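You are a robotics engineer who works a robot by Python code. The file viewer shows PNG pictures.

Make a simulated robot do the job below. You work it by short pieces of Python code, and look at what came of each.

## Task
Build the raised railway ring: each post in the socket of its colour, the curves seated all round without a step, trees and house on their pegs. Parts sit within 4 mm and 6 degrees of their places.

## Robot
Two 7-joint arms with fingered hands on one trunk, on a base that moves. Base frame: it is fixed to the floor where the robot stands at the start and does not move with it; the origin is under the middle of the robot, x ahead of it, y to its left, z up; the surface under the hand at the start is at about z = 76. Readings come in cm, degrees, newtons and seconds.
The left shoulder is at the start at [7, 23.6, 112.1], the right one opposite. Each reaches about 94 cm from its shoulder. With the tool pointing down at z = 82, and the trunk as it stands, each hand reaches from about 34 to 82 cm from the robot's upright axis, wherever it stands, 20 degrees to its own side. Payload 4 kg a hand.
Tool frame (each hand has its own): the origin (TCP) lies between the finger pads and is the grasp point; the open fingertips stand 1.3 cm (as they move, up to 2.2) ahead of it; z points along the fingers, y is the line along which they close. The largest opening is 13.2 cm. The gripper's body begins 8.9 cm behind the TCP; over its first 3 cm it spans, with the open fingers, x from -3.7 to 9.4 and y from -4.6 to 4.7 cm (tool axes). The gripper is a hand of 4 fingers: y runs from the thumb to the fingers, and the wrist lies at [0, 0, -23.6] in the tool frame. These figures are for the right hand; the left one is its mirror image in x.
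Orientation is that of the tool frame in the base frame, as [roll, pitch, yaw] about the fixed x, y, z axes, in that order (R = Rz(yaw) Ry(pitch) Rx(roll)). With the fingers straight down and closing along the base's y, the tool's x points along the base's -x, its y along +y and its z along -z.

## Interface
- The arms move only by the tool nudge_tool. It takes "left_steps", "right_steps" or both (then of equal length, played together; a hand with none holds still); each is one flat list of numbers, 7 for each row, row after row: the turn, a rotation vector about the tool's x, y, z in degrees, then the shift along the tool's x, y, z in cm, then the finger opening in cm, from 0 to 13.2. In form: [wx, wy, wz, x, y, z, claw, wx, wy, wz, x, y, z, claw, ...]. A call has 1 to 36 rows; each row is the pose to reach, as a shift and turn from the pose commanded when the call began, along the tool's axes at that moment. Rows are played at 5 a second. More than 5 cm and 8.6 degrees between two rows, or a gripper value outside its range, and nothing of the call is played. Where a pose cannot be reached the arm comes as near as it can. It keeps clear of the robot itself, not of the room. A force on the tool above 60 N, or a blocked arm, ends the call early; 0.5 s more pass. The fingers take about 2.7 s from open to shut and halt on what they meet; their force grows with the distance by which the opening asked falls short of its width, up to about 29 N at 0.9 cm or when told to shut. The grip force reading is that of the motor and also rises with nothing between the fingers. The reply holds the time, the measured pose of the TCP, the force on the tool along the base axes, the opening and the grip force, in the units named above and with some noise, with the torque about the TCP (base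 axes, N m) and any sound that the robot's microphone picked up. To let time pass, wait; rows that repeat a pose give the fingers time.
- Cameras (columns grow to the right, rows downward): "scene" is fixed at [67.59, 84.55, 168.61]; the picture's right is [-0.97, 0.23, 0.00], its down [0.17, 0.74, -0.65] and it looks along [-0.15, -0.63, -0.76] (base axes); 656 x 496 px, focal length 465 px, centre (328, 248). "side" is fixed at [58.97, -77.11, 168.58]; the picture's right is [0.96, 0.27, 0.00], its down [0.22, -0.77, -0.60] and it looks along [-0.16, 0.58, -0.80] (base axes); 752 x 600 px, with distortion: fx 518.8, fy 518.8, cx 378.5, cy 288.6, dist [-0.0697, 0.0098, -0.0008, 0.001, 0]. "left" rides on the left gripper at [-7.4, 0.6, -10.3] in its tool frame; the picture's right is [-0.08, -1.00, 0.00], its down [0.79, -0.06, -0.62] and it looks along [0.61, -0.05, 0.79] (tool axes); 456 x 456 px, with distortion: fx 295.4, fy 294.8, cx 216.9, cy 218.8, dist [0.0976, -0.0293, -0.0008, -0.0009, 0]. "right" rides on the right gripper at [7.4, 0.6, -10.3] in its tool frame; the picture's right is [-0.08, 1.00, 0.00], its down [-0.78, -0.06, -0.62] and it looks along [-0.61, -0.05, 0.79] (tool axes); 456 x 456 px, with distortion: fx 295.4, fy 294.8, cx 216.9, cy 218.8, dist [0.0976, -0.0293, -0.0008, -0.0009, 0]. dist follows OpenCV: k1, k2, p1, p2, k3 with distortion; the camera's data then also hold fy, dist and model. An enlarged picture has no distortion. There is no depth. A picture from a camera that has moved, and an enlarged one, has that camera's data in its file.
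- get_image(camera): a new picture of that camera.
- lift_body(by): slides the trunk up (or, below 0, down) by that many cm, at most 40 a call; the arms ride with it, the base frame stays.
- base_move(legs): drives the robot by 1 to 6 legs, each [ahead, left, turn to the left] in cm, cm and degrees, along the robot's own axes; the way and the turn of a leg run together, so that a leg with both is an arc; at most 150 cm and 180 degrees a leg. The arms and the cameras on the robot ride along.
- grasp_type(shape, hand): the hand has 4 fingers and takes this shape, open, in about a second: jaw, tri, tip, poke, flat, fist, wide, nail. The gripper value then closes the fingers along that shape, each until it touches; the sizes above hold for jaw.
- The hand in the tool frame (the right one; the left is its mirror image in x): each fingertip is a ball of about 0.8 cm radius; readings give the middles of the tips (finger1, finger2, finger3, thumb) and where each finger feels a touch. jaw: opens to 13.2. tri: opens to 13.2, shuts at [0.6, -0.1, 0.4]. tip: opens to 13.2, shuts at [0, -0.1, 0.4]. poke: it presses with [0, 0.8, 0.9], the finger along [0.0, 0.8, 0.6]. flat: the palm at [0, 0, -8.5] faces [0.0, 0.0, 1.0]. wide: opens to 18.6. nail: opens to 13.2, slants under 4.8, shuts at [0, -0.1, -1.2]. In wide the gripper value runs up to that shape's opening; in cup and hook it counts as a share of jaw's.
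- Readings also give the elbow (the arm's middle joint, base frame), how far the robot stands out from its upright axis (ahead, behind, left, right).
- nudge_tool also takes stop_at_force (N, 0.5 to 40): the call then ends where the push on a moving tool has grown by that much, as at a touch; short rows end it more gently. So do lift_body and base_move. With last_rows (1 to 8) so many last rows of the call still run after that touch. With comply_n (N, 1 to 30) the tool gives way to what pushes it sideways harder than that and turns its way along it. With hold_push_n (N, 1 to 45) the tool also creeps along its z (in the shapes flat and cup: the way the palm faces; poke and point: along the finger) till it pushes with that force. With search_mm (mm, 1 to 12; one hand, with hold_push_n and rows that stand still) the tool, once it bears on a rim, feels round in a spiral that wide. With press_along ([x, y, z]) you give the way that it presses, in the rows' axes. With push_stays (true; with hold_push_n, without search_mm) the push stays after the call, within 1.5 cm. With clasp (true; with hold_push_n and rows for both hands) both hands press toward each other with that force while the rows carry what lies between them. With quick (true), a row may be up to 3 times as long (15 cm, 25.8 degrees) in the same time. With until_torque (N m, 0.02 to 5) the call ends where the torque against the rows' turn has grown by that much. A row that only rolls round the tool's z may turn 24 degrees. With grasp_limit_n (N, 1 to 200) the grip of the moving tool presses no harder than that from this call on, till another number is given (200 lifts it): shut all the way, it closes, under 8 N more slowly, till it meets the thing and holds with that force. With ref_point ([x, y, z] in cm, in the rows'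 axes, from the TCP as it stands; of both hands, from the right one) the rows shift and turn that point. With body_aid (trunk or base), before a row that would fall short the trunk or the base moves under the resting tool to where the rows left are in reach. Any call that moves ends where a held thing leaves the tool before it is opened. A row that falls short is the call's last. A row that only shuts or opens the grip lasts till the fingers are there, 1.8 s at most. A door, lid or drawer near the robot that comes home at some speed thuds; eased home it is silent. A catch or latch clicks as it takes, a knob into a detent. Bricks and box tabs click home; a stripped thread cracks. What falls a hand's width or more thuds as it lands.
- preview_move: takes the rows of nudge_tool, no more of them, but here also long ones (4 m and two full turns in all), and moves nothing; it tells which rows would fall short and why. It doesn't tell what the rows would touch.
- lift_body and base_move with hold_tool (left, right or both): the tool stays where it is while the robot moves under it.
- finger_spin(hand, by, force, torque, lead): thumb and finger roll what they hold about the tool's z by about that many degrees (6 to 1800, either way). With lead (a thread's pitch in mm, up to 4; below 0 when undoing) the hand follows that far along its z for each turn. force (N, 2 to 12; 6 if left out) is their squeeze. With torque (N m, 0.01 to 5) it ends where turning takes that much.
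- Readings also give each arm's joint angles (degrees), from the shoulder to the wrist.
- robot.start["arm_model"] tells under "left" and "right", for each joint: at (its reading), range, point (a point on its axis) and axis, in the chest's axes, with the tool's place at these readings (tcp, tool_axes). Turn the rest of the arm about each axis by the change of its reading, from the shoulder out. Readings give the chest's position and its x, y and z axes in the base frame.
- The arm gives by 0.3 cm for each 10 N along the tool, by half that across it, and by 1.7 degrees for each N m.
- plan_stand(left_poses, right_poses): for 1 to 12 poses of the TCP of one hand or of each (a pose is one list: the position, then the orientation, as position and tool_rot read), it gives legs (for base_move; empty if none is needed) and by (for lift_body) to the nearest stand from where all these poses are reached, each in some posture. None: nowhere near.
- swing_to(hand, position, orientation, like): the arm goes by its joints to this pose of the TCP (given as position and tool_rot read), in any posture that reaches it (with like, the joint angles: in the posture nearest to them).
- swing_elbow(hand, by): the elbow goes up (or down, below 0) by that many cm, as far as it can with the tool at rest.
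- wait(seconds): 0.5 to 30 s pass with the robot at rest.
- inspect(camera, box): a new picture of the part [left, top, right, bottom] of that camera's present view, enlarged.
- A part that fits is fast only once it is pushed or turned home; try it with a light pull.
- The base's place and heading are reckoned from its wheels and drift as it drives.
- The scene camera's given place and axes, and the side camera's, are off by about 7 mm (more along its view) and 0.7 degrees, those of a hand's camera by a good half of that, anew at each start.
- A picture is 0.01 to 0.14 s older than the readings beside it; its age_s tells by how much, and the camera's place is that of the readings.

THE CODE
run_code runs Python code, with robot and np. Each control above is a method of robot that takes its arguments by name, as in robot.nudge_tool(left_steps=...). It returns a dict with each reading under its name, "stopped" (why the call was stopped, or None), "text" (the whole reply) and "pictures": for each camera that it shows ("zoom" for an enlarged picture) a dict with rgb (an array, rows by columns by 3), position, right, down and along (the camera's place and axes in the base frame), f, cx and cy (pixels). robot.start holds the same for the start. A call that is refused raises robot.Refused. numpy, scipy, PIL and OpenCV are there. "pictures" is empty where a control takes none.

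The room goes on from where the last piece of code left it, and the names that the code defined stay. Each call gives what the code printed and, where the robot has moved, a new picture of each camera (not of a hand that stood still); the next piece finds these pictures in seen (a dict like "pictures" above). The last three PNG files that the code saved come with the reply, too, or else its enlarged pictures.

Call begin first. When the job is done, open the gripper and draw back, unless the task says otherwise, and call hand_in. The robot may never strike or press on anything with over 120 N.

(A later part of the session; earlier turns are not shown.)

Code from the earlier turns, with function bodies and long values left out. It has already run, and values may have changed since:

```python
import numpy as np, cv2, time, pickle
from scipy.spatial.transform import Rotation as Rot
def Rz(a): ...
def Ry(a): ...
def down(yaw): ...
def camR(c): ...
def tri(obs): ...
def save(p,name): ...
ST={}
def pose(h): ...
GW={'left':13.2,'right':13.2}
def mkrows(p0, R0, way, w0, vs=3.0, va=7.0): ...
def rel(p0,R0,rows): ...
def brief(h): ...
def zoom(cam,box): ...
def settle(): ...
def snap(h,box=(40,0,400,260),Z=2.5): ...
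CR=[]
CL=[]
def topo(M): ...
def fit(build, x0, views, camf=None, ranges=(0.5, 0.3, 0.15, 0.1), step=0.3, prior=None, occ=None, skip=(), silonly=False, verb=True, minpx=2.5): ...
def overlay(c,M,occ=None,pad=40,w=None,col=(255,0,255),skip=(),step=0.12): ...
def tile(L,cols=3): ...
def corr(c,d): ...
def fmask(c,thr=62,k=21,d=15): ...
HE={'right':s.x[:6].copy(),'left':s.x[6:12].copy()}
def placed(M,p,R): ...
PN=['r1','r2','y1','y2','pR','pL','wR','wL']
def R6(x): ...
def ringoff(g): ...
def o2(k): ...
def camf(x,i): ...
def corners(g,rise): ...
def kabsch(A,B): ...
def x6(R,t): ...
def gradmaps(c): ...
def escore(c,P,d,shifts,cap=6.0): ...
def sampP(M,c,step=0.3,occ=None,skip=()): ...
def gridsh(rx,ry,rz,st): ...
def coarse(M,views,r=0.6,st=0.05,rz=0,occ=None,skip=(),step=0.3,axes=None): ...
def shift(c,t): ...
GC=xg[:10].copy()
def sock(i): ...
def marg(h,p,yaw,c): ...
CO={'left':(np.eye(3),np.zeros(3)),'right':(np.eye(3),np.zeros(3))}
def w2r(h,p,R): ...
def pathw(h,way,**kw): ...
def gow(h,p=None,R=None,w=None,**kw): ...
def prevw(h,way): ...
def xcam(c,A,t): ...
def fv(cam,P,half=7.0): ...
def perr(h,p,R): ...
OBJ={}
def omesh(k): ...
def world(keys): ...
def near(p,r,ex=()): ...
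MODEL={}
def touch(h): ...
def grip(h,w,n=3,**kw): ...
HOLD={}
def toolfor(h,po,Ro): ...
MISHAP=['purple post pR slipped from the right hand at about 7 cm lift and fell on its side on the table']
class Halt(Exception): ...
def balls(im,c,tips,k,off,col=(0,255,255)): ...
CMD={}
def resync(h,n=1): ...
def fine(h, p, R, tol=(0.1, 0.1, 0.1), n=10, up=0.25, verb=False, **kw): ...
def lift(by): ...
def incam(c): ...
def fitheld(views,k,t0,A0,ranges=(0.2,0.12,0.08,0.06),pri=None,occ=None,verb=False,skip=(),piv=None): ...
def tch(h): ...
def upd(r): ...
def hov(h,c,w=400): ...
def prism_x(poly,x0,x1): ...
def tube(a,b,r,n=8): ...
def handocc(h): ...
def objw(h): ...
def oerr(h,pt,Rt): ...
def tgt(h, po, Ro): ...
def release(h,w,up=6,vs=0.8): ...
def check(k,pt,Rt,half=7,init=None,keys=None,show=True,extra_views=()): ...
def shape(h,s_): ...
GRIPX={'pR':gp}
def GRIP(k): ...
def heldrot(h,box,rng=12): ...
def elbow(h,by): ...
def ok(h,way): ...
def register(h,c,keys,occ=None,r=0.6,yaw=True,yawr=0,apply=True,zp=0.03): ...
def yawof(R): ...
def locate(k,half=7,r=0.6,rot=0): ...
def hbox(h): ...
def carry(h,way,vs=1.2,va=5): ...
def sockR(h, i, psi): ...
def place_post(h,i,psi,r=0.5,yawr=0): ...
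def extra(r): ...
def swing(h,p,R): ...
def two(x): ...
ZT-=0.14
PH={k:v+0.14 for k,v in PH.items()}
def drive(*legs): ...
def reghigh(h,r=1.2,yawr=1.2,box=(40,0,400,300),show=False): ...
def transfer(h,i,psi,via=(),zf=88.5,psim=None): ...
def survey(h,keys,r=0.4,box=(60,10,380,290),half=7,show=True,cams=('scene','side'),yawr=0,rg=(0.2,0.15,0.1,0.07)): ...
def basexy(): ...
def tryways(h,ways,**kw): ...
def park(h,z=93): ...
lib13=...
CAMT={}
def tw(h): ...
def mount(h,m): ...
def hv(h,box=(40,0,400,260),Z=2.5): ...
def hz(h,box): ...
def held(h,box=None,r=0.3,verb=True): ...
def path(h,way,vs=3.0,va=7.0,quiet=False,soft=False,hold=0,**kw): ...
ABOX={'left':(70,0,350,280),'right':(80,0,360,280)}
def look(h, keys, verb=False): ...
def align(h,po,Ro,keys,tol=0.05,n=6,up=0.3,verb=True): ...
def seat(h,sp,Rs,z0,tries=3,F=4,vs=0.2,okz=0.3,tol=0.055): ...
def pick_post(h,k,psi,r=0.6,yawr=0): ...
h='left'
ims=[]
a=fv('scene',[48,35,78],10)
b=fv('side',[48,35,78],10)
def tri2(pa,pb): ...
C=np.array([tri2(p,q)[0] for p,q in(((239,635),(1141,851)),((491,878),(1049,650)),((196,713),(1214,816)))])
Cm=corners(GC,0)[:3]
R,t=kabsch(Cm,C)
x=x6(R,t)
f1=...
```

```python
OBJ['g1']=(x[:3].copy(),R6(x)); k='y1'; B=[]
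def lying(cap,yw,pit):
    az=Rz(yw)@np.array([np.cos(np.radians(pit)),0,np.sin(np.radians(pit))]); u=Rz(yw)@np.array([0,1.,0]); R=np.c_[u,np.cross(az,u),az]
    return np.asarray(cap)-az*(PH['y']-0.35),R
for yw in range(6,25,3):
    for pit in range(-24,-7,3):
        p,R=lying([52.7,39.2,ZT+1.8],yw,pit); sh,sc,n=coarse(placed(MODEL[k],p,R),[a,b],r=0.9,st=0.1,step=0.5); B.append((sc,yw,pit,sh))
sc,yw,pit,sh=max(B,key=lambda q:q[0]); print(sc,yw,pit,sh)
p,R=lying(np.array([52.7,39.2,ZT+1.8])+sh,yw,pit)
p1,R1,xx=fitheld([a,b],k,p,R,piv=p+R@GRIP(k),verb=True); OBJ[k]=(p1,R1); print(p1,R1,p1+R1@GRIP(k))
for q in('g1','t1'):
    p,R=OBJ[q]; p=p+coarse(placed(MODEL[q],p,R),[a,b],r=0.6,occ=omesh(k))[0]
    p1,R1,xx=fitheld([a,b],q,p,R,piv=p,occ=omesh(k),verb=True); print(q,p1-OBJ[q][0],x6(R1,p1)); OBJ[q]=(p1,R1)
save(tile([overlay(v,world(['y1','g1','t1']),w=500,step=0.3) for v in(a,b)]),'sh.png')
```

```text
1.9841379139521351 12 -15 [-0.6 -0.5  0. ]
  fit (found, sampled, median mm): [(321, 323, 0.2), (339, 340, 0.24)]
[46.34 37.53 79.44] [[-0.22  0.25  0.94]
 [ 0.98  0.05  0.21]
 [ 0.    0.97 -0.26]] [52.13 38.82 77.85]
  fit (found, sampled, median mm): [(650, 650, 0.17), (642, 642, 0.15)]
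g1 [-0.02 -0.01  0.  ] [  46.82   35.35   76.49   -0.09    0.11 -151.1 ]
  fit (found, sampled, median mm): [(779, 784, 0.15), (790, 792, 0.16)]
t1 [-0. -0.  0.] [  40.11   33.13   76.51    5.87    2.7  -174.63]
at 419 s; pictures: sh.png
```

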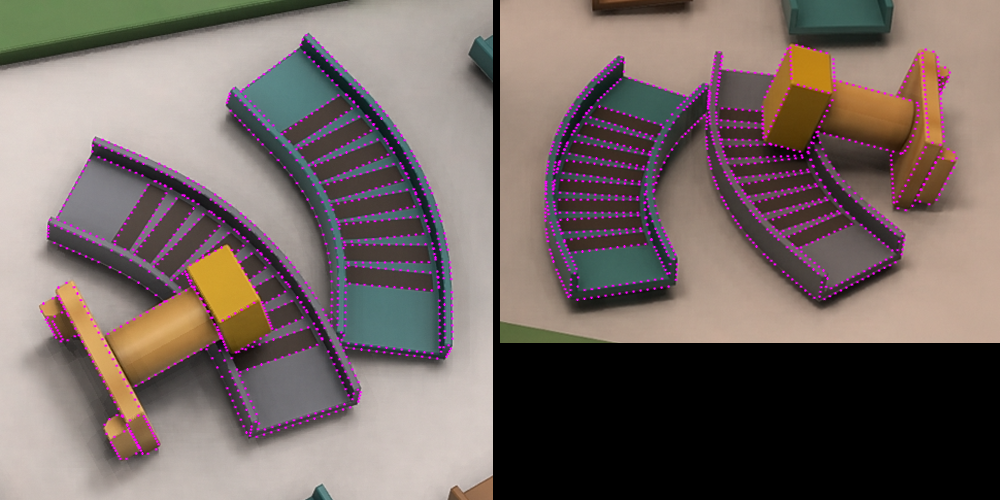

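```python
from scipy.spatial import cKDTree
def cloud(keys,st=0.25):
    P=[]
    for q in keys:
        M=omesh(q); V=M.verts()
        for t in topo(M)[1]:
            A,B_,C=V[t]; n=int(max(np.linalg.norm(B_-A),np.linalg.norm(C-A))/st)+1
            if n>60: continue
            i,j=np.mgrid[:n+1,:n+1]; m=i+j<=n; P.append(A+np.outer(i[m]/n,B_-A)+np.outer(j[m]/n,C-A))
    return np.concatenate(P)
def handballs(h,shp,w,shut=False):
    S=[]; sx=1 if h=='right' else -1
    def chain(pts,rs):
        for (a,b),(r0,r1) in zip(zip(pts[:-1],pts[1:]),zip(rs[:-1],rs[1:])):
            for t in np.linspace(0,1,5): S.append(np.r_[np.array(a)*(1-t)+np.array(b)*t,r0*(1-t)+r1*t])
    y=w/2+0.8
    for x in(-2.3,0,2.3):
        if x and shp=='tip': chain([[x,9.15,-0.2] if shut else [x,10.3,-1.2],[x,3.3,-9]],[0.85,1.3])
        else: chain([[x,y,0.5],[x,y+1.6,-1.2],[x,y+2.4,-4],[x,3,-9]],[0.8,1.1,1.2,1.3])
    chain([[0,-y-0.2,0.4],[0,-y-1.9,-1.4],[0,-y-2.8,-4.2],[0,-3,-9]],[0.95,1.2,1.4,1.5])
    chain([[0,0,-13.5],[0,0,-30]],[5.5,5.5]); chain([[sx*5,0.6,-13],[sx*7.6,0.6,-10.8]],[1.8,2.0]); chain([[-sx*4,0,-15],[-sx*6,0,-15]],[2.8,2.8])
    return np.array(S)
def clear(h,p,R,shp,w,keys,shut=False):
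    S=handballs(h,shp,w,shut); C=S[:,:3]@R.T+p; d=cKDTree(cloud(keys)).query(C)[0]-S[:,3] if keys else np.array([99])
    return round(float(d.min()),2),round(float((C[:,2]-S[:,3]).min()-ZT),2),round(float(92.3-(C[:,0]+S[:,3]).max()),1)
h='left'; k='y1'; po,Ro=OBJ[k]; be=np.radians(42)
u=Ro[:,0]; ah=np.cross(u,[0,0,1.]); ah/=np.linalg.norm(ah)
zt=-(np.cos(be)*np.array([0,0,1.])+np.sin(be)*ah); zt-=u*(u@zt); zt/=np.linalg.norm(zt); Rg=np.c_[np.cross(u,zt),u,zt]
gp=np.array([0,0.3,PH['y']]); pg=po+Ro@gp-Rg@[0,-0.12,0.43]; Rtp=Ro.T@Rg; print(pg,Rg)
others=[q for q in OBJ if q!=k]
print(clear(h,pg,Rg,'tip',7.8,others),clear(h,pg,Rg,'tip',5.5,others,True))
spot=np.array([60,31,ZT])
for ya in(-10,0,10,25,40):
    Rq=Rz(ya); Rp=Rq@Rtp; pp=spot+Rq@gp-Rp@[0,-0.12,0.43]
    Rmid=Rot.from_rotvec(u*np.radians(-45)).as_matrix()@Rg
    way=[([60,38,97],down(12)),(pg-Rg[:,2]*10,Rg),(pg,Rg),(pg+[0,0,5],Rg),(pg+[2,0,10],Rmid),(pp+[0,0,6],Rp),(pp,Rp),(pp-Rp[:,2]*4+[0,0,2],Rp),(pp-Rp[:,2]*4+[0,0,10],Rp),(pp+[0,0,14],down(ya+90))]
    print(ya,Rp[:,2],clear(h,pp,Rp,'tip',8,others),prevw(h,way))
```

```text
[52.8  39.09 78.37] [[-0.73 -0.22 -0.65]
 [-0.16  0.98 -0.14]
 [ 0.67  0.   -0.74]]
(1.04, 0.95, 14.4) (1.08, 0.21, 14.4)
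-10 [-0.15 -0.88 -0.45] (2.92, 4.34, 20.7) left hand would fall short: row 3, 4, 5, 7, 8, 9, 10, 11, 12, 13, 14 (row 3: joint 3 at its end (1 is at the shoulder); short by 4.2 cm and 16.0 degrees; another posture of the arm reaches the last pose; with body_aid the robot looks for a place from which the rows are in reach)
0 [-0.   -0.89 -0.45] (3.37, 4.34, 21.0) left hand would fall short: row 3, 4, 5, 7, 8, 9, 10, 11, 12, 13, 14 (row 3: joint 3 at its end (1 is at the shoulder); short by 4.2 cm and 16.0 degrees; another posture of the arm reaches the last pose; with body_aid the robot looks for a place from which the rows are in reach)
10 [ 0.15 -0.88 -0.45] (3.62, 4.34, 21.3) left hand would fall short: row 3, 4, 5, 8, 9, 10, 11, 12, 13, 14 (row 3: joint 3 at its end (1 is at the shoulder); short by 4.2 cm and 16.0 degrees; another posture of the arm reaches the last pose; with body_aid the robot looks for a place from which the rows are in reach)
25 [ 0.38 -0.81 -0.45] (4.04, 4.34, 22.3) left hand would fall short: row 3, 4, 5, 8, 9, 10, 11, 12, 13, 14 (row 3: joint 3 at its end (1 is at the shoulder); short by 4.2 cm and 16.0 degrees; another posture of the arm reaches the last pose; with body_aid the robot looks for a place from which the rows are in reach)
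40 [ 0.57 -0.68 -0.45] (3.7, 4.34, 23.9) left hand would fall short: row 3, 4, 5, 7, 8, 9, 10, 11, 12 (row 3: joint 3 at its end (1 is at the shoulder); short by 4.2 cm and 16.0 degrees; another posture of the arm reaches the last pose; with body_aid the robot looks for a place from which the rows are in reach)
at 419 s; pictures: scene, side
```

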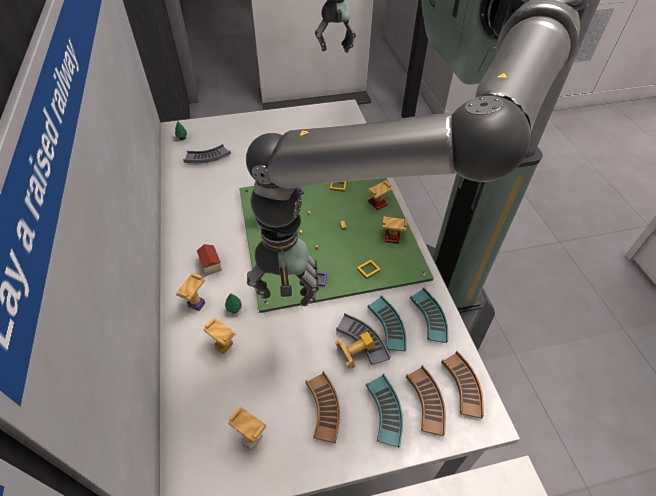

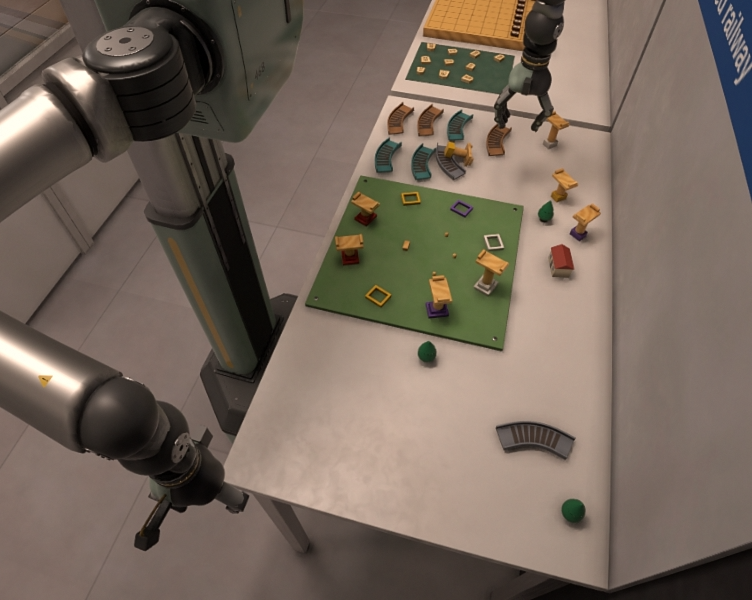

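```python
def pinchR(Ro,beta):
    u=Ro[:,0]; ah=np.cross(u,[0,0,1.]); ah/=np.linalg.norm(ah); be=np.radians(beta)
    zt=-(np.cos(be)*np.array([0,0,1.])+np.sin(be)*ah); zt-=u*(u@zt); zt/=np.linalg.norm(zt); return np.c_[np.cross(u,zt),u,zt]
G=np.array([0,-0.12,0.43]); gp=np.array([0,0.3,PH['y']])
Rg=pinchR(Ro,8); pg=po+Ro@gp-Rg@G; Rtp=Ro.T@Rg
print(clear(h,pg,Rg,'tip',7.8,others),clear(h,pg,Rg,'tip',5.5,others,True))
for cap,yw in(([65,36],90),([66,35],90),([65,34],90),([64,35],75),([63,35],70)):
    pl,Rl=lying(np.r_[cap,ZT+1.8],yw,2); R1=Rl@Rtp; p1=pl+Rl@gp-R1@G
    R2=pinchR(Rl,42); p2=pl+Rl@gp-R2@G; Rtp2=Rl.T@R2
    Rq=Rz(yw-90); R3=Rq@Rtp2; p3=np.array([62,33,ZT])+Rq@gp-R3@G
    Rm1=Rot.from_rotvec(Rl[:,0]*np.radians(-45)).as_matrix()@R2
    way=[([56,39,92],Rg),(pg,Rg),(pg+[0,0,4],Rg),(p1+[0,0,4],R1),(p1,R1),(p2,R2),(p2+[0,0,8],Rm1),(p2+[0,0,9],Rz(90)@Rm1),(p3+[0,0,5],R3),(p3,R3),(p3-R3[:,2]*4+[0,0,2],R3),(p3-R3[:,2]*4+[0,0,9],R3),(p3+[0,0,12],down(yw))]
    print(cap,yw,R3[:,2],clear(h,p1,R1,'tip',7.8,others),clear(h,p2,R2,'tip',7.8,others),clear(h,p3,R3,'tip',7.8,others),prevw(h,way)[:150])
```

```text
(0.86, 1.16, 29.0) (0.5, 1.16, 29.0)
[65, 36] 90 [ 0.   -0.72 -0.69] (1.92, 1.19, 18.5) (1.51, 0.93, 18.5) (2.42, 5.13, 19.0) left hand would fall short: row 9, 15, 16, 17, 18, 19, 20 (row 9: the arm is stretched; short by 0.1 cm and 4.0 degrees; another posture of the arm re
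[66, 35] 90 [ 0.   -0.72 -0.69] (1.51, 1.19, 17.5) (1.8, 0.93, 17.5) (2.42, 5.13, 19.0) left hand would fall short: row 9, 15, 16, 17, 18, 19, 20 (row 9: the arm is stretched; short by 0.1 cm and 5.0 degrees; another posture of the arm re
[65, 34] 90 [ 0.   -0.72 -0.69] (1.45, 1.19, 18.5) (2.58, 0.93, 18.5) (2.42, 5.13, 19.0) left hand would fall short: row 15, 16, 17, 18, 19, 20 (row 15: joint 3, 7 at its end (1 is at the shoulder); short by 0.3 cm and 63.0 degrees; anothe
[64, 35] 75 [-0.19 -0.69 -0.69] (2.19, 1.19, 19.9) (0.93, 0.93, 17.6) (1.41, 5.13, 18.6) left hand would fall short: row 9, 19, 20, 21, 22 (row 9: the arm is stretched; short by 0.2 cm and 7.0 degrees; another posture of the arm reaches th
[63, 35] 70 [-0.25 -0.68 -0.69] (2.54, 1.19, 21.1) (0.97, 0.93, 16.8) (0.89, 5.13, 17.1) left hand would fall short: row 9, 14, 15, 16, 17, 19, 20, 21, 22 (row 9: the arm is stretched; short by 0.1 cm and 8.0 degrees; another posture of th
at 419 s; pictures: scene, side
```

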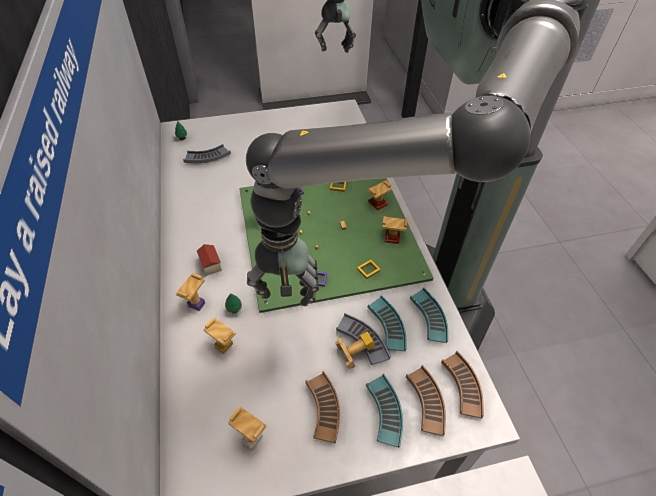

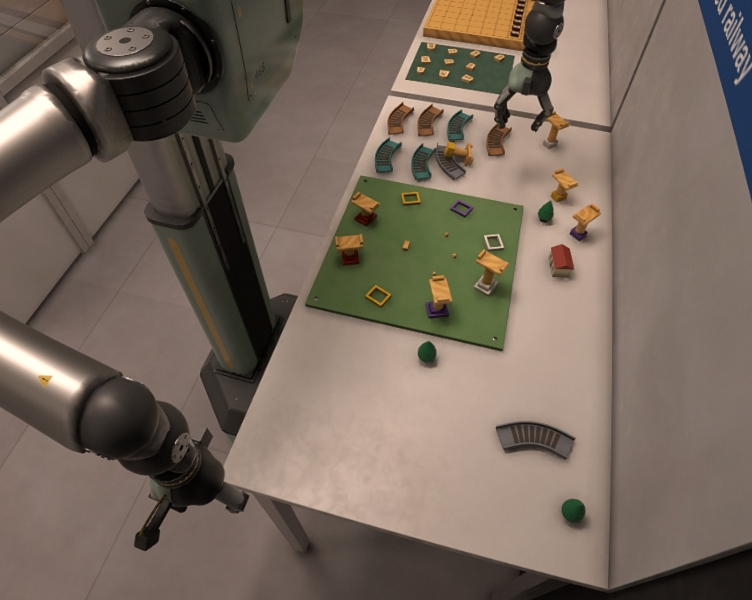

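```python
cap,yw=[64,34],90
pl,Rl=lying(np.r_[cap,ZT+1.8],yw,2); R1=Rl@Rtp; p1=pl+Rl@gp-R1@G
R2=pinchR(Rl,42); p2=pl+Rl@gp-R2@G; Rtp2=Rl.T@R2; Rm1=Rot.from_rotvec(Rl[:,0]*np.radians(-42)).as_matrix()@R2
print(clear(h,p1,R1,'tip',7.8,others),clear(h,p2,R2,'tip',7.8,others),Rm1[:,2])
for dyaw in(-20,-45,-70,-90):
    Rq=Rz(180+dyaw); R3=Rq@Rtp2; p3=np.array([63,33,ZT])+Rq@gp-R3@G
    way=[([56,39,92],Rg),(pg,Rg),(pg+[0,0,4],Rg),(p1+[0,0,4],R1),(p1,R1),(p2,R2),(p2+[0,0,4],R2),(p2+[0,0,8],Rm1),(p2+[0,0,9],Rz(dyaw)@Rm1),(p3+[0,0,4],R3),(p3,R3),(p3-R3[:,2]*3+[0,0,1],R3),(p3-R3[:,2]*3+[0,0,6],R3),(p3+[0,0,11],down(90+dyaw))]
    print(dyaw,R3[:,2],clear(h,p3,R3,'tip',7.8,others),prevw(h,way)[:150])
```

```text
(0.9, 1.19, 19.5) (2.31, 0.93, 19.5) [-0. -0. -1.]
-20 [ 0.25  0.68 -0.69] (3.34, 5.13, 22.2) every row is in reach
-45 [ 0.51  0.51 -0.69] (5.5, 5.13, 24.7) every row is in reach
-70 [ 0.68  0.25 -0.69] (3.64, 5.13, 27.0) every row is in reach
-90 [ 0.72 -0.   -0.69] (3.39, 5.13, 28.3) left hand would fall short: row 17, 18 (row 17: joint 3, 7 at its end (1 is at the shoulder); short by 0.8 cm and 0.0 degrees; another posture of the
at 419 s; pictures: scene, side
```

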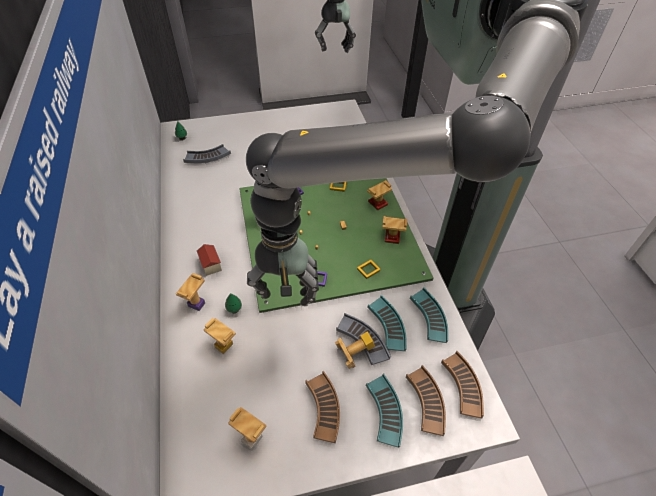

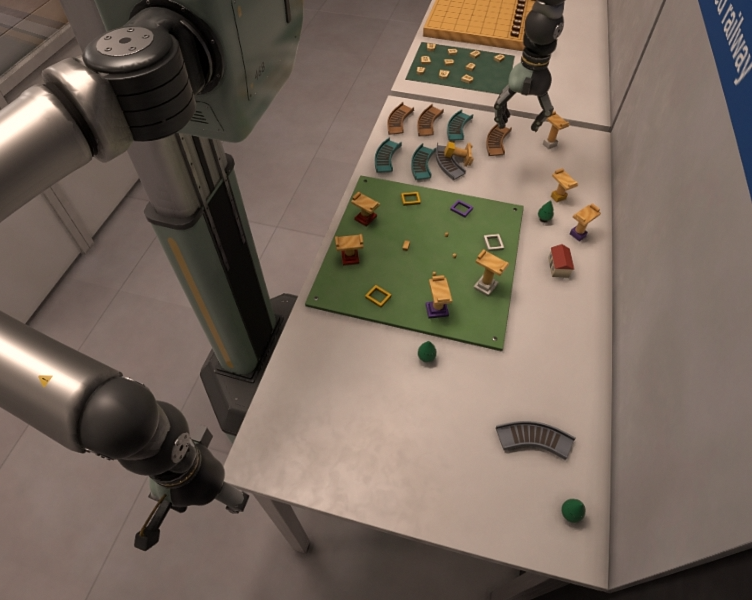

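```python
def approach_pinch(h,k,pg,Rg,w=7.8,back=3.0,box=None,keys=None,tol=(0.15,0.15,0.15)):
    pathw(h,[(pg-Rg[:,2]*(back+1.5),Rg,w)],quiet=True,vs=2); pathw(h,[(pg-Rg[:,2]*back,Rg,w)],quiet=True)
    keys=keys or ['board']+near(pg,16); c=hv(h,(40,0,400,330)); c=register(h,c,keys)
    if register.sc<1.55: save(overlay(c,world(keys),w=700),'sh.png'); raise Halt('poor registration')
    gow(h,pg,Rg,vs=0.6,stop_at_force=5,quiet=True); Gt=Rg.T@(OBJ[k][0]+OBJ[k][1]@GRIP(k)-pg)
    for i in range(3):
        p,Rn=tw(h); HOLD[h]=(k,Rn.T@(OBJ[k][0]-p),Rn.T@OBJ[k][1]); g0=HOLD[h][1]+HOLD[h][2]@GRIP(k)
        c=held(h,box); g=HOLD[h][1]+HOLD[h][2]@GRIP(k); e=g-Gt
        if np.abs(g-g0).max()>0.4: save(hov(h,c),'sh.png'); raise Halt('grip point off')
        if (np.abs(e)<tol).all(): break
        q=p+Rn@e; gow(h,q+[0,0,0.3],None,quiet=True,stop_at_force=5); gow(h,q,None,quiet=True,stop_at_force=5)
    return c
def pinch(h,wobj,N=10,n=2):
    grip(h,wobj+0.8); grip(h,0,grasp_limit_n=N); T=np.array(tch(h)); print('  touch',T.tolist(),ST[h+'_width'],ST[h+'_force'])
    if len(T)<4 or (~np.isnan(T[:,0])).sum()<n or abs(ST[h+'_width']-(wobj-0.4))>0.35: raise Halt('grip not as expected')
GRIPX['y1']=gp; shape(h,'tip')
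ok(h,[([56,39,92],Rg),(pg,Rg)]); pathw(h,[([56,39,92],Rg,7.8)])
LB=(70,110,350,390)
c=approach_pinch(h,k,pg,Rg,box=LB); pinch(h,6.0)
gow(h,tw(h)[0]+[0,0,1.0],None,vs=0.3); c=held(h,LB); print(tch(h)); save(hov(h,c,350),'sh.png')
```

```text
left p=[55.6  39.2  91.75] rot=[-179.9   -8.1 -167.5] F=[0.2 0.  0.7] M=[ 0.    0.01 -0.03] w=7.91 g=0.0 q=[  95   63 -120   87  -71    8 -144]
  register left d= [-0.04  0.02  0.03  0.11] ztot 0.10 score 2.13 [(847, 876, 0.16)]
  held y1 grip point [-0.17 -0.33  0.33] z axis [-83.68  -0.34] turn 0.31 [(324, 326, 0.2)]
  held y1 grip point [ 0.06 -0.07  0.51] z axis [-83.73  -0.28] turn 0.25 [(324, 327, 0.19)]
  touch [[nan, nan, nan], [0.0, 2.91, 0.52], [nan, nan, nan], [0.02, -3.08, 0.34]] 5.48 [-0.8, 0.4, 0.6]
left p=[52.52 39.02 79.56] rot=[ 179.6   -7.9 -167.3] F=[ 1.5  0.4 -0.5] M=[-0.01  0.01 -0.04] w=5.48 g=10.0 q=[  79   59 -121   80  -56    5 -144]
  held y1 grip point [ 0.04 -0.02  0.47] z axis [-87.06   0.33] turn -0.35 [(306, 309, 0.18)]
[[nan, nan, nan], [0.01, 2.86, 0.46], [nan, nan, nan], [-0.01, -3.13, 0.43]]
at 434 s; pictures: scene, left, side, sh.png
```

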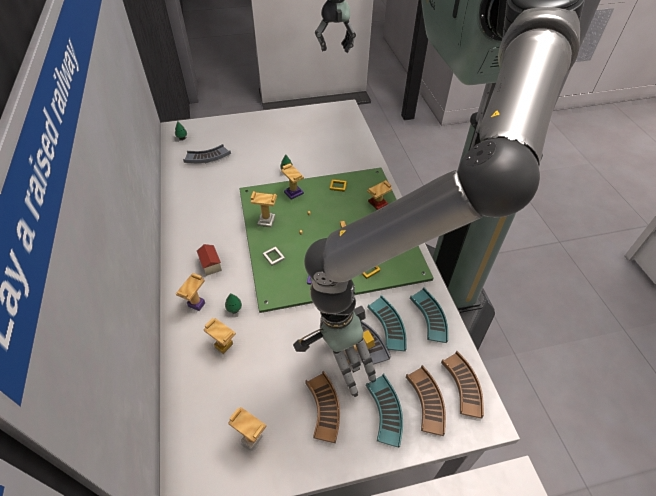

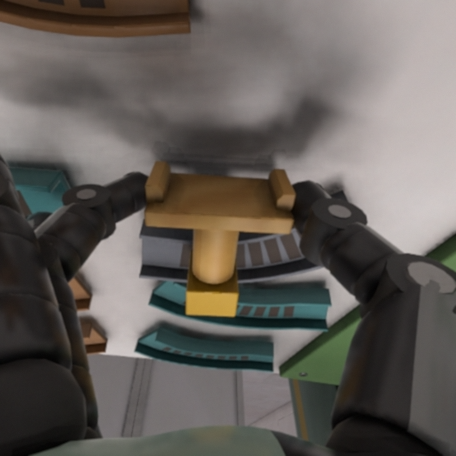

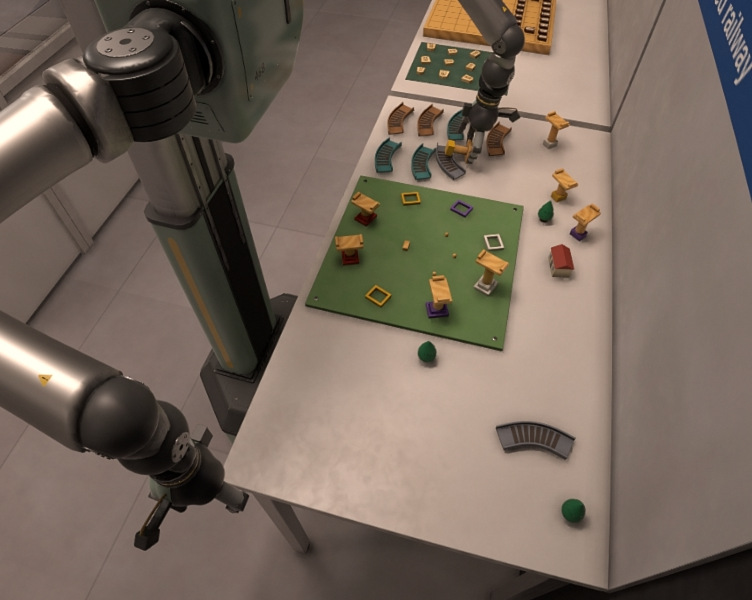

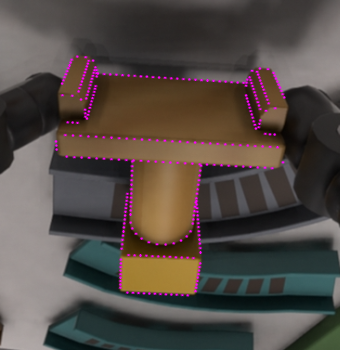

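```python
def heldrot(h,box=None,rng=8):
    k,t,A=HOLD[h]; ct=incam(hz(h,box or hbox(h))); g=t+A@GRIP(k); B=[]
    for a in np.arange(-rng,rng+.1,1.0):
        Q=Ry(a); sh,sc,n=coarse(placed(MODEL[k],g+Q@(t-g),Q@A),[ct],r=0.1,step=0.4); B.append((sc,a))
    a=max(B)[1]; Q=Ry(a); HOLD[h]=(k,g+Q@(t-g),Q@A); return held(h,box=box,r=0.15)
gow(h,tw(h)[0]+[0,0,2.5],None,vs=0.5,quiet=True); c=heldrot(h,LB); print(objw(h)[1][:,2])
pl,Rl=lying(np.r_[64.7,34.5,ZT+1.8],90,2)
p,R=tw(h); pt,Rt=toolfor(h,pl+[0,0,3.5],Rl)
carry(h,[(p+[5,0,0],R),(pt,Rt)],vs=0.8,va=4); c=heldrot(h,LB); print(objw(h)[1][:,2])
gow(h,*toolfor(h,pl+[0,0,0.8],Rl),vs=0.5,stop_at_force=3,quiet=True)
gow(h,*tgt(h,pl-[0,0,0.35],Rl),vs=0.15,stop_at_force=3,soft=True); c=heldrot(h,LB,4); print(oerr(h,pl,Rl))
grip(h,7.8,n=4); OBJ[k]=objw(h); c=held(h,LB); OBJ[k]=objw(h); HOLD.pop(h); print(OBJ[k])
R2=pinchR(OBJ[k][1],42); p2=OBJ[k][0]+OBJ[k][1]@gp-R2@G; print(clear(h,p2,R2,'tip',7.8,others),clear(h,p2,R2,'tip',5.5,others,True))
ok(h,[(p2,R2)]); pathw(h,[(tw(h)[0]+[0,0,0.5],None,None),(p2+[0,0,0.5],R2,None)],va=4,stop_at_force=5)
c=approach_pinch(h,k,p2,R2,box=LB,back=1.5); save(hov(h,c,350),'sh.png')
```

```text
held y1 grip point [ 0.05 -0.01  0.47] z axis [-87.1    0.36] turn -0.39 [(306, 307, 0.2)]
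[ 0.96  0.22 -0.19]
left p=[64.37 34.95 81.94] rot=[179.4   4.9 -90.4] F=[ 0.3  0.1 -0.3] M=[0.   0.   0.01] w=5.48 g=10.0 q=[  73   47 -102   67  -65   -6  -69]
  held y1 grip point [ 0.07 -0.01  0.52] z axis [-88.22   0.53] turn -0.55 [(305, 306, 0.18)]
[-0.    1.    0.05]
  ! ['stopped in row 8 (left hand): touch']
left p=[64.54 35.02 78.56] rot=[179.5   3.7 -90.5] F=[0.9 0.7 0.8] M=[ 0.02  0.   -0.01] w=5.46 g=10.2 q=[  70   44 -105   62  -60   -3  -70]
  held y1 grip point [0.05 0.   0.46] z axis [-87.27   0.48] turn -0.51 [(308, 311, 0.17)]
(array([-0.  ,  0.24,  0.03]), array([ 0.99,  0.09, -0.1 ]))
  held y1 grip point [0.1  0.01 0.45] z axis [-88.57   0.43] turn -0.44 [(322, 328, 0.2)]
(array([64.69, 28.33, 77.64]), array([[-1.  ,  0.  , -0.  ],
       [-0.  , -0.04,  1.  ],
       [ 0.  ,  1.  ,  0.04]]))
(2.49, 1.09, 18.8) (2.35, 0.35, 20.0)
left p=[64.37 35.2  78.81] rot=[179.7 -42.2 -90.2] F=[-0.3 -0.4 -0.6] M=[ 0.   -0.04  0.  ] w=7.77 g=0.0 q=[  56   33 -127   10   -8   81  -54]
  register left d= [-0.03 -0.02 -0.13 -0.04] ztot -0.03 score 1.98 [(899, 995, 0.43)]
  held y1 grip point [-0.03 -0.15  0.46] z axis [-46.11  -0.43] turn 0.34 [(255, 267, 0.13)]
at 459 s; pictures: scene, left, side, sh.png
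```

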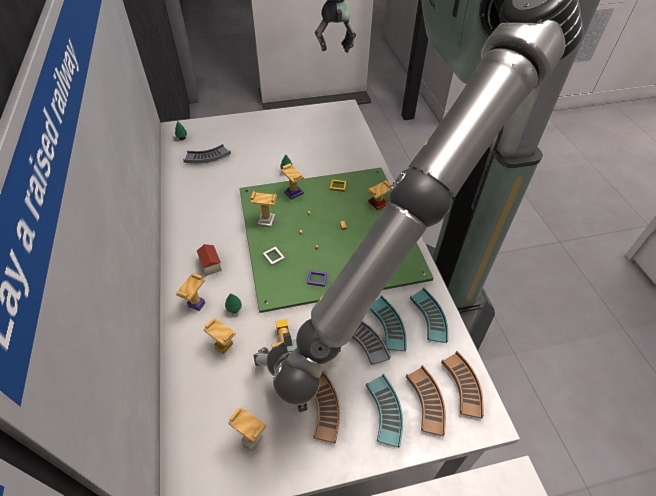

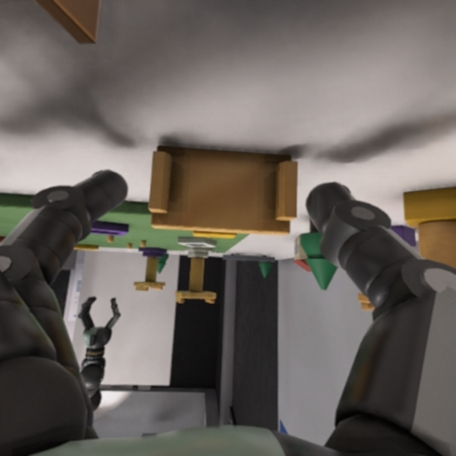

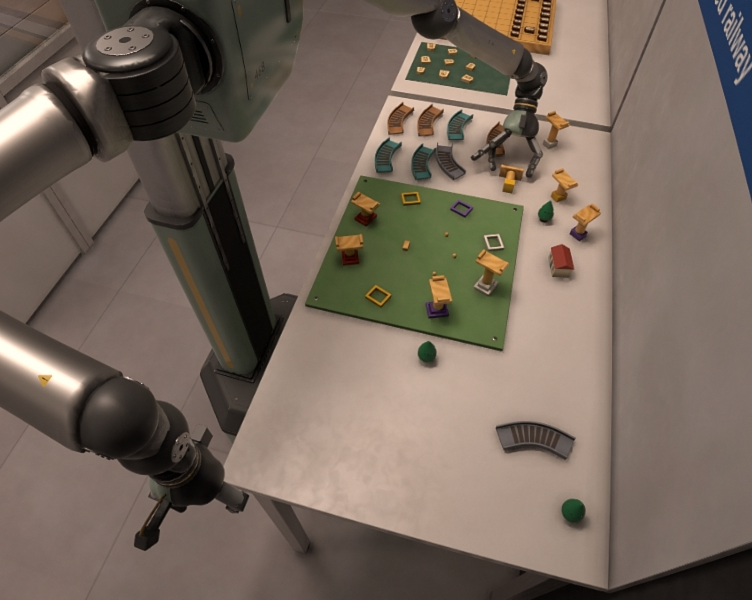

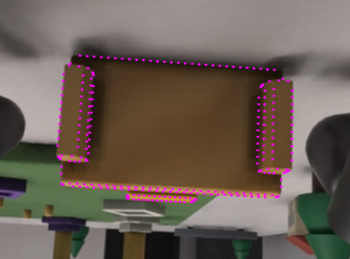

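```python
pinch(h,6.0); p,R=tw(h); ax=objw(h)[1][:,0]
Rm1=Rot.from_rotvec(ax*np.radians(-42)).as_matrix()@R; dyaw=-35; Rq=Rz(180+dyaw); spot=np.array([63,33,ZT])
p3,R3=toolfor(h,spot,Rq)
ok(h,[(p+[0,0,3.5],R),(p+[0,0,7],Rm1),(p+[0,0,8],Rz(dyaw)@Rm1),(p3+[0,0,3],R3),(p3,R3),(p3-R3[:,2]*3+[0,0,1],R3)])
gow(h,p+[0,0,1],None,vs=0.3,quiet=True); c=heldrot(h,LB,5)
pathw(h,[(p+[0,0,3.5],None,None),(p+[0,0,7],Rm1,None),(p+[0,0,8],Rz(dyaw)@Rm1,None)],vs=0.6,va=3.5); c=heldrot(h,LB,8); print(tch(h))
p3,R3=toolfor(h,spot+[0,0,2.5],Rq); carry(h,[(p3,R3)],vs=0.6,va=3.5); c=heldrot(h,LB,5)
vw=survey(h,['board']+near(spot,20,[k]),box=(40,60,400,400),rg=(0.35,0.2,0.12,0.08)); print(oerr(h,spot,Rq))
```

```text
touch [[nan, nan, nan], [0.02, 2.94, 0.51], [nan, nan, nan], [-0.02, -3.08, 0.41]] 5.46 [0.5, 0.6, 0.0]
  held y1 grip point [-0.02 -0.    0.38] z axis [-40.97   0.8 ] turn -0.61 [(203, 218, 0.14)]
left p=[64.22 35.24 86.47] rot=[-179.8    0.3 -124.8] F=[-0.2  0.3  0.1] M=[-0.01  0.01 -0.02] w=5.46 g=10.1 q=[  89   49 -124   76  -56    7  -96]
  held y1 grip point [-0.01 -0.01  0.43] z axis [-42.97   1.12] turn -0.59 [(219, 233, 0.12)]
[[nan, nan, nan], [0.01, 2.9, 0.48], [nan, nan, nan], [-0.02, -3.07, 0.39]]
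left p=[62.27 32.59 85.35] rot=[ 178.9   42.9 -125.8] F=[ 0.6 -0.9 -0.7] M=[ 0.02 -0.03  0.  ] w=5.46 g=9.9 q=[  80   37 -126   94  -72  -49  -57]
  held y1 grip point [-0.01 -0.02  0.46] z axis [-45.41   0.89] turn -0.57 [(251, 255, 0.1)]
  register left d= [-0.19  0.09  0.08  0.05] ztot 0.06 score 2.10 [(498, 533, 0.19)]
  survey y1 change [ 0.04 -0.02  0.01  0.1   0.23  0.22] [(239, 239, 0.18), (307, 307, 0.19), (138, 138, 0.27)] grip point [-0.02 -0.06  0.46]
(array([0.2 , 0.32, 2.58]), array([ 2.56, -0.15,  0.22]))
at 475 s; pictures: scene, left, side, sh.png
```

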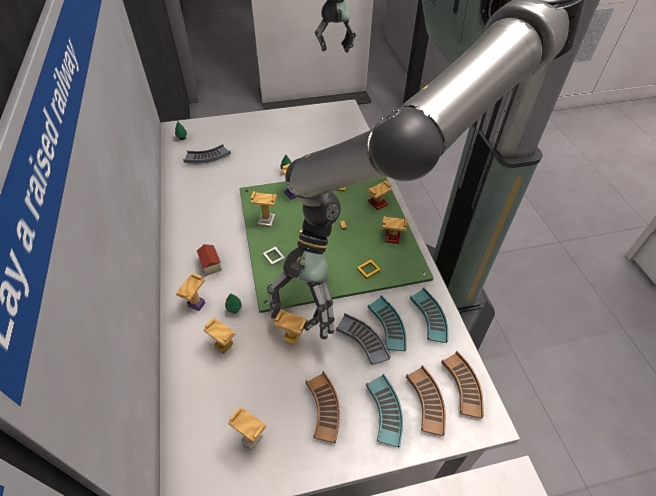

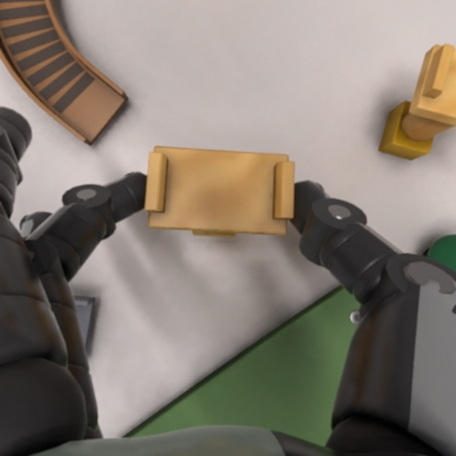

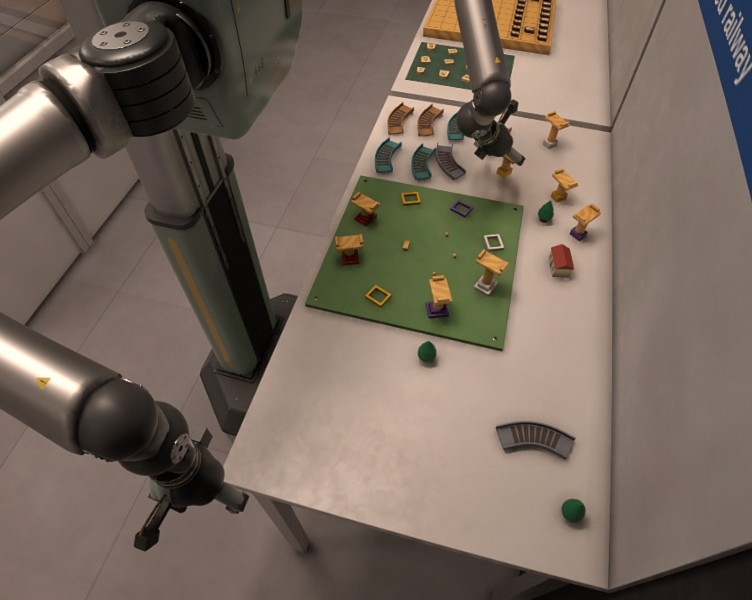

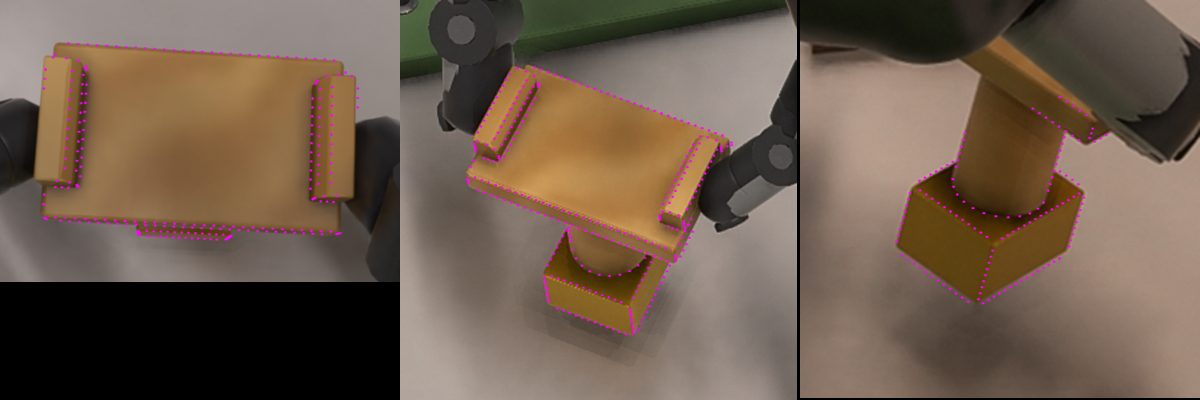

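```python
gow(h,*toolfor(h,spot+[0,0,0.8],Rq),vs=0.4,va=2,stop_at_force=3,quiet=True); c=heldrot(h,LB,3); print(oerr(h,spot,Rq))
gow(h,*tgt(h,spot-[0,0,0.4],Rq),vs=0.15,stop_at_force=3,soft=True); c=heldrot(h,LB,3); e,a_=oerr(h,spot,Rq); print(e,a_)
assert abs(e[2])<0.25 and np.linalg.norm(a_[:2])<3
grip(h,7.8,n=4); c=held(h,LB); po,Ro=objw(h); OBJ[k]=(np.r_[po[:2],ZT],Rz(yawof(Ro))); HOLD.pop(h); GRIPX.pop('y1')
def GRIP(k): return GRIPX[k] if k in GRIPX else (np.array([0,0,PH[k[0]]-0.02]) if k in PN else np.array([0,0,0.65]))
PB={'left':(70,60,350,340),'right':(80,60,360,340)}
def hbox(h): return PB[h]
def pick_post(h,k,psi):
    R=down(psi); pg=OBJ[k][0]+GRIP(k)-R@G; oth=[q for q in OBJ if q!=k]
    cl=clear(h,pg,R,'tip',7.8,near(pg,20,[k])); print('  clearance',cl)
    if min(cl)<0.6: raise Halt('tight')
    ok(h,[(pg+[0,0,5],R),(pg,R)])
    c=approach_pinch(h,k,pg,R,tol=(0.15,0.15,0.12)); pinch(h,6.0)
    gow(h,tw(h)[0]+[0,0,0.8],None,vs=0.25,quiet=True); upd(robot.wait(seconds=0.5)); c=held(h)
    if abs(ST[h+'_width']-5.5)>0.3: raise Halt('grip changed')
    save(hov(h,c,300),'sh.png')
p,R=tw(h); psi=yawof(OBJ[k][1])-90
way=[(p-R[:,2]*2+[0,0,1],R),(OBJ[k][0]+[0,0,11],down(psi))]; ok(h,way); pathw(h,[(a_,b_,None) for a_,b_ in way],vs=1,va=4,stop_at_force=5)
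locate(k,r=0.3); pick_post(h,k,psi)
```

```text
held y1 grip point [-0.01 -0.02  0.47] z axis [-45.64   0.82] turn -0.56 [(245, 251, 0.11)]
(array([0.06, 0.04, 0.77]), array([ 0.34, -0.02, -0.39]))
  ! ['stopped in row 8 (left hand): touch']
left p=[62.64 32.71 82.64] rot=[ 178.9   45.7 -125.9] F=[ 0.  -0.7  2.8] M=[-0.02  0.01  0.01] w=5.46 g=10.0 q=[  76   33 -127   89  -69  -52  -57]
  held y1 grip point [-0.04 -0.01  0.44] z axis [-45.8   0.9] turn -0.57 [(255, 255, 0.1)]
[ 0.02  0.04 -0.03] [ 0.3   0.06 -0.05]
  held y1 grip point [-0.05 -0.02  0.39] z axis [-45.82   0.89] turn -0.30 [(265, 267, 0.1)]
left p=[62.96 33.16 87.01] rot=[-180.     0.3 -125.3] F=[0.1 0.4 0. ] M=[-0.02  0.01 -0.02] w=7.86 g=0.0 q=[  85   52 -116   80  -60    2  -95]
  locate y1 [0.13 0.02 0.22] [(0, 0, 0), (86, 86, 0.25)]
  clearance (5.61, 5.56, 21.8)
  register left d= [ 0.07  0.02 -0.04 -0.12] ztot 0.02 score 2.29 [(819, 833, 0.25)]
  held y1 grip point [-0.07 -0.04  0.53] z axis [0.03 0.08] turn 0.25 [(289, 292, 0.13)]
  touch [[nan, nan, nan], [-0.01, 2.94, 0.57], [nan, nan, nan], [0.06, -3.04, 0.25]] 5.49 [0.6, 0.4, 0.0]
  held y1 grip point [-0.08 -0.03  0.48] z axis [-0.26  0.51] turn 0.31 [(266, 273, 0.14)]
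at 497 s; pictures: scene, left, side, sh.png
```

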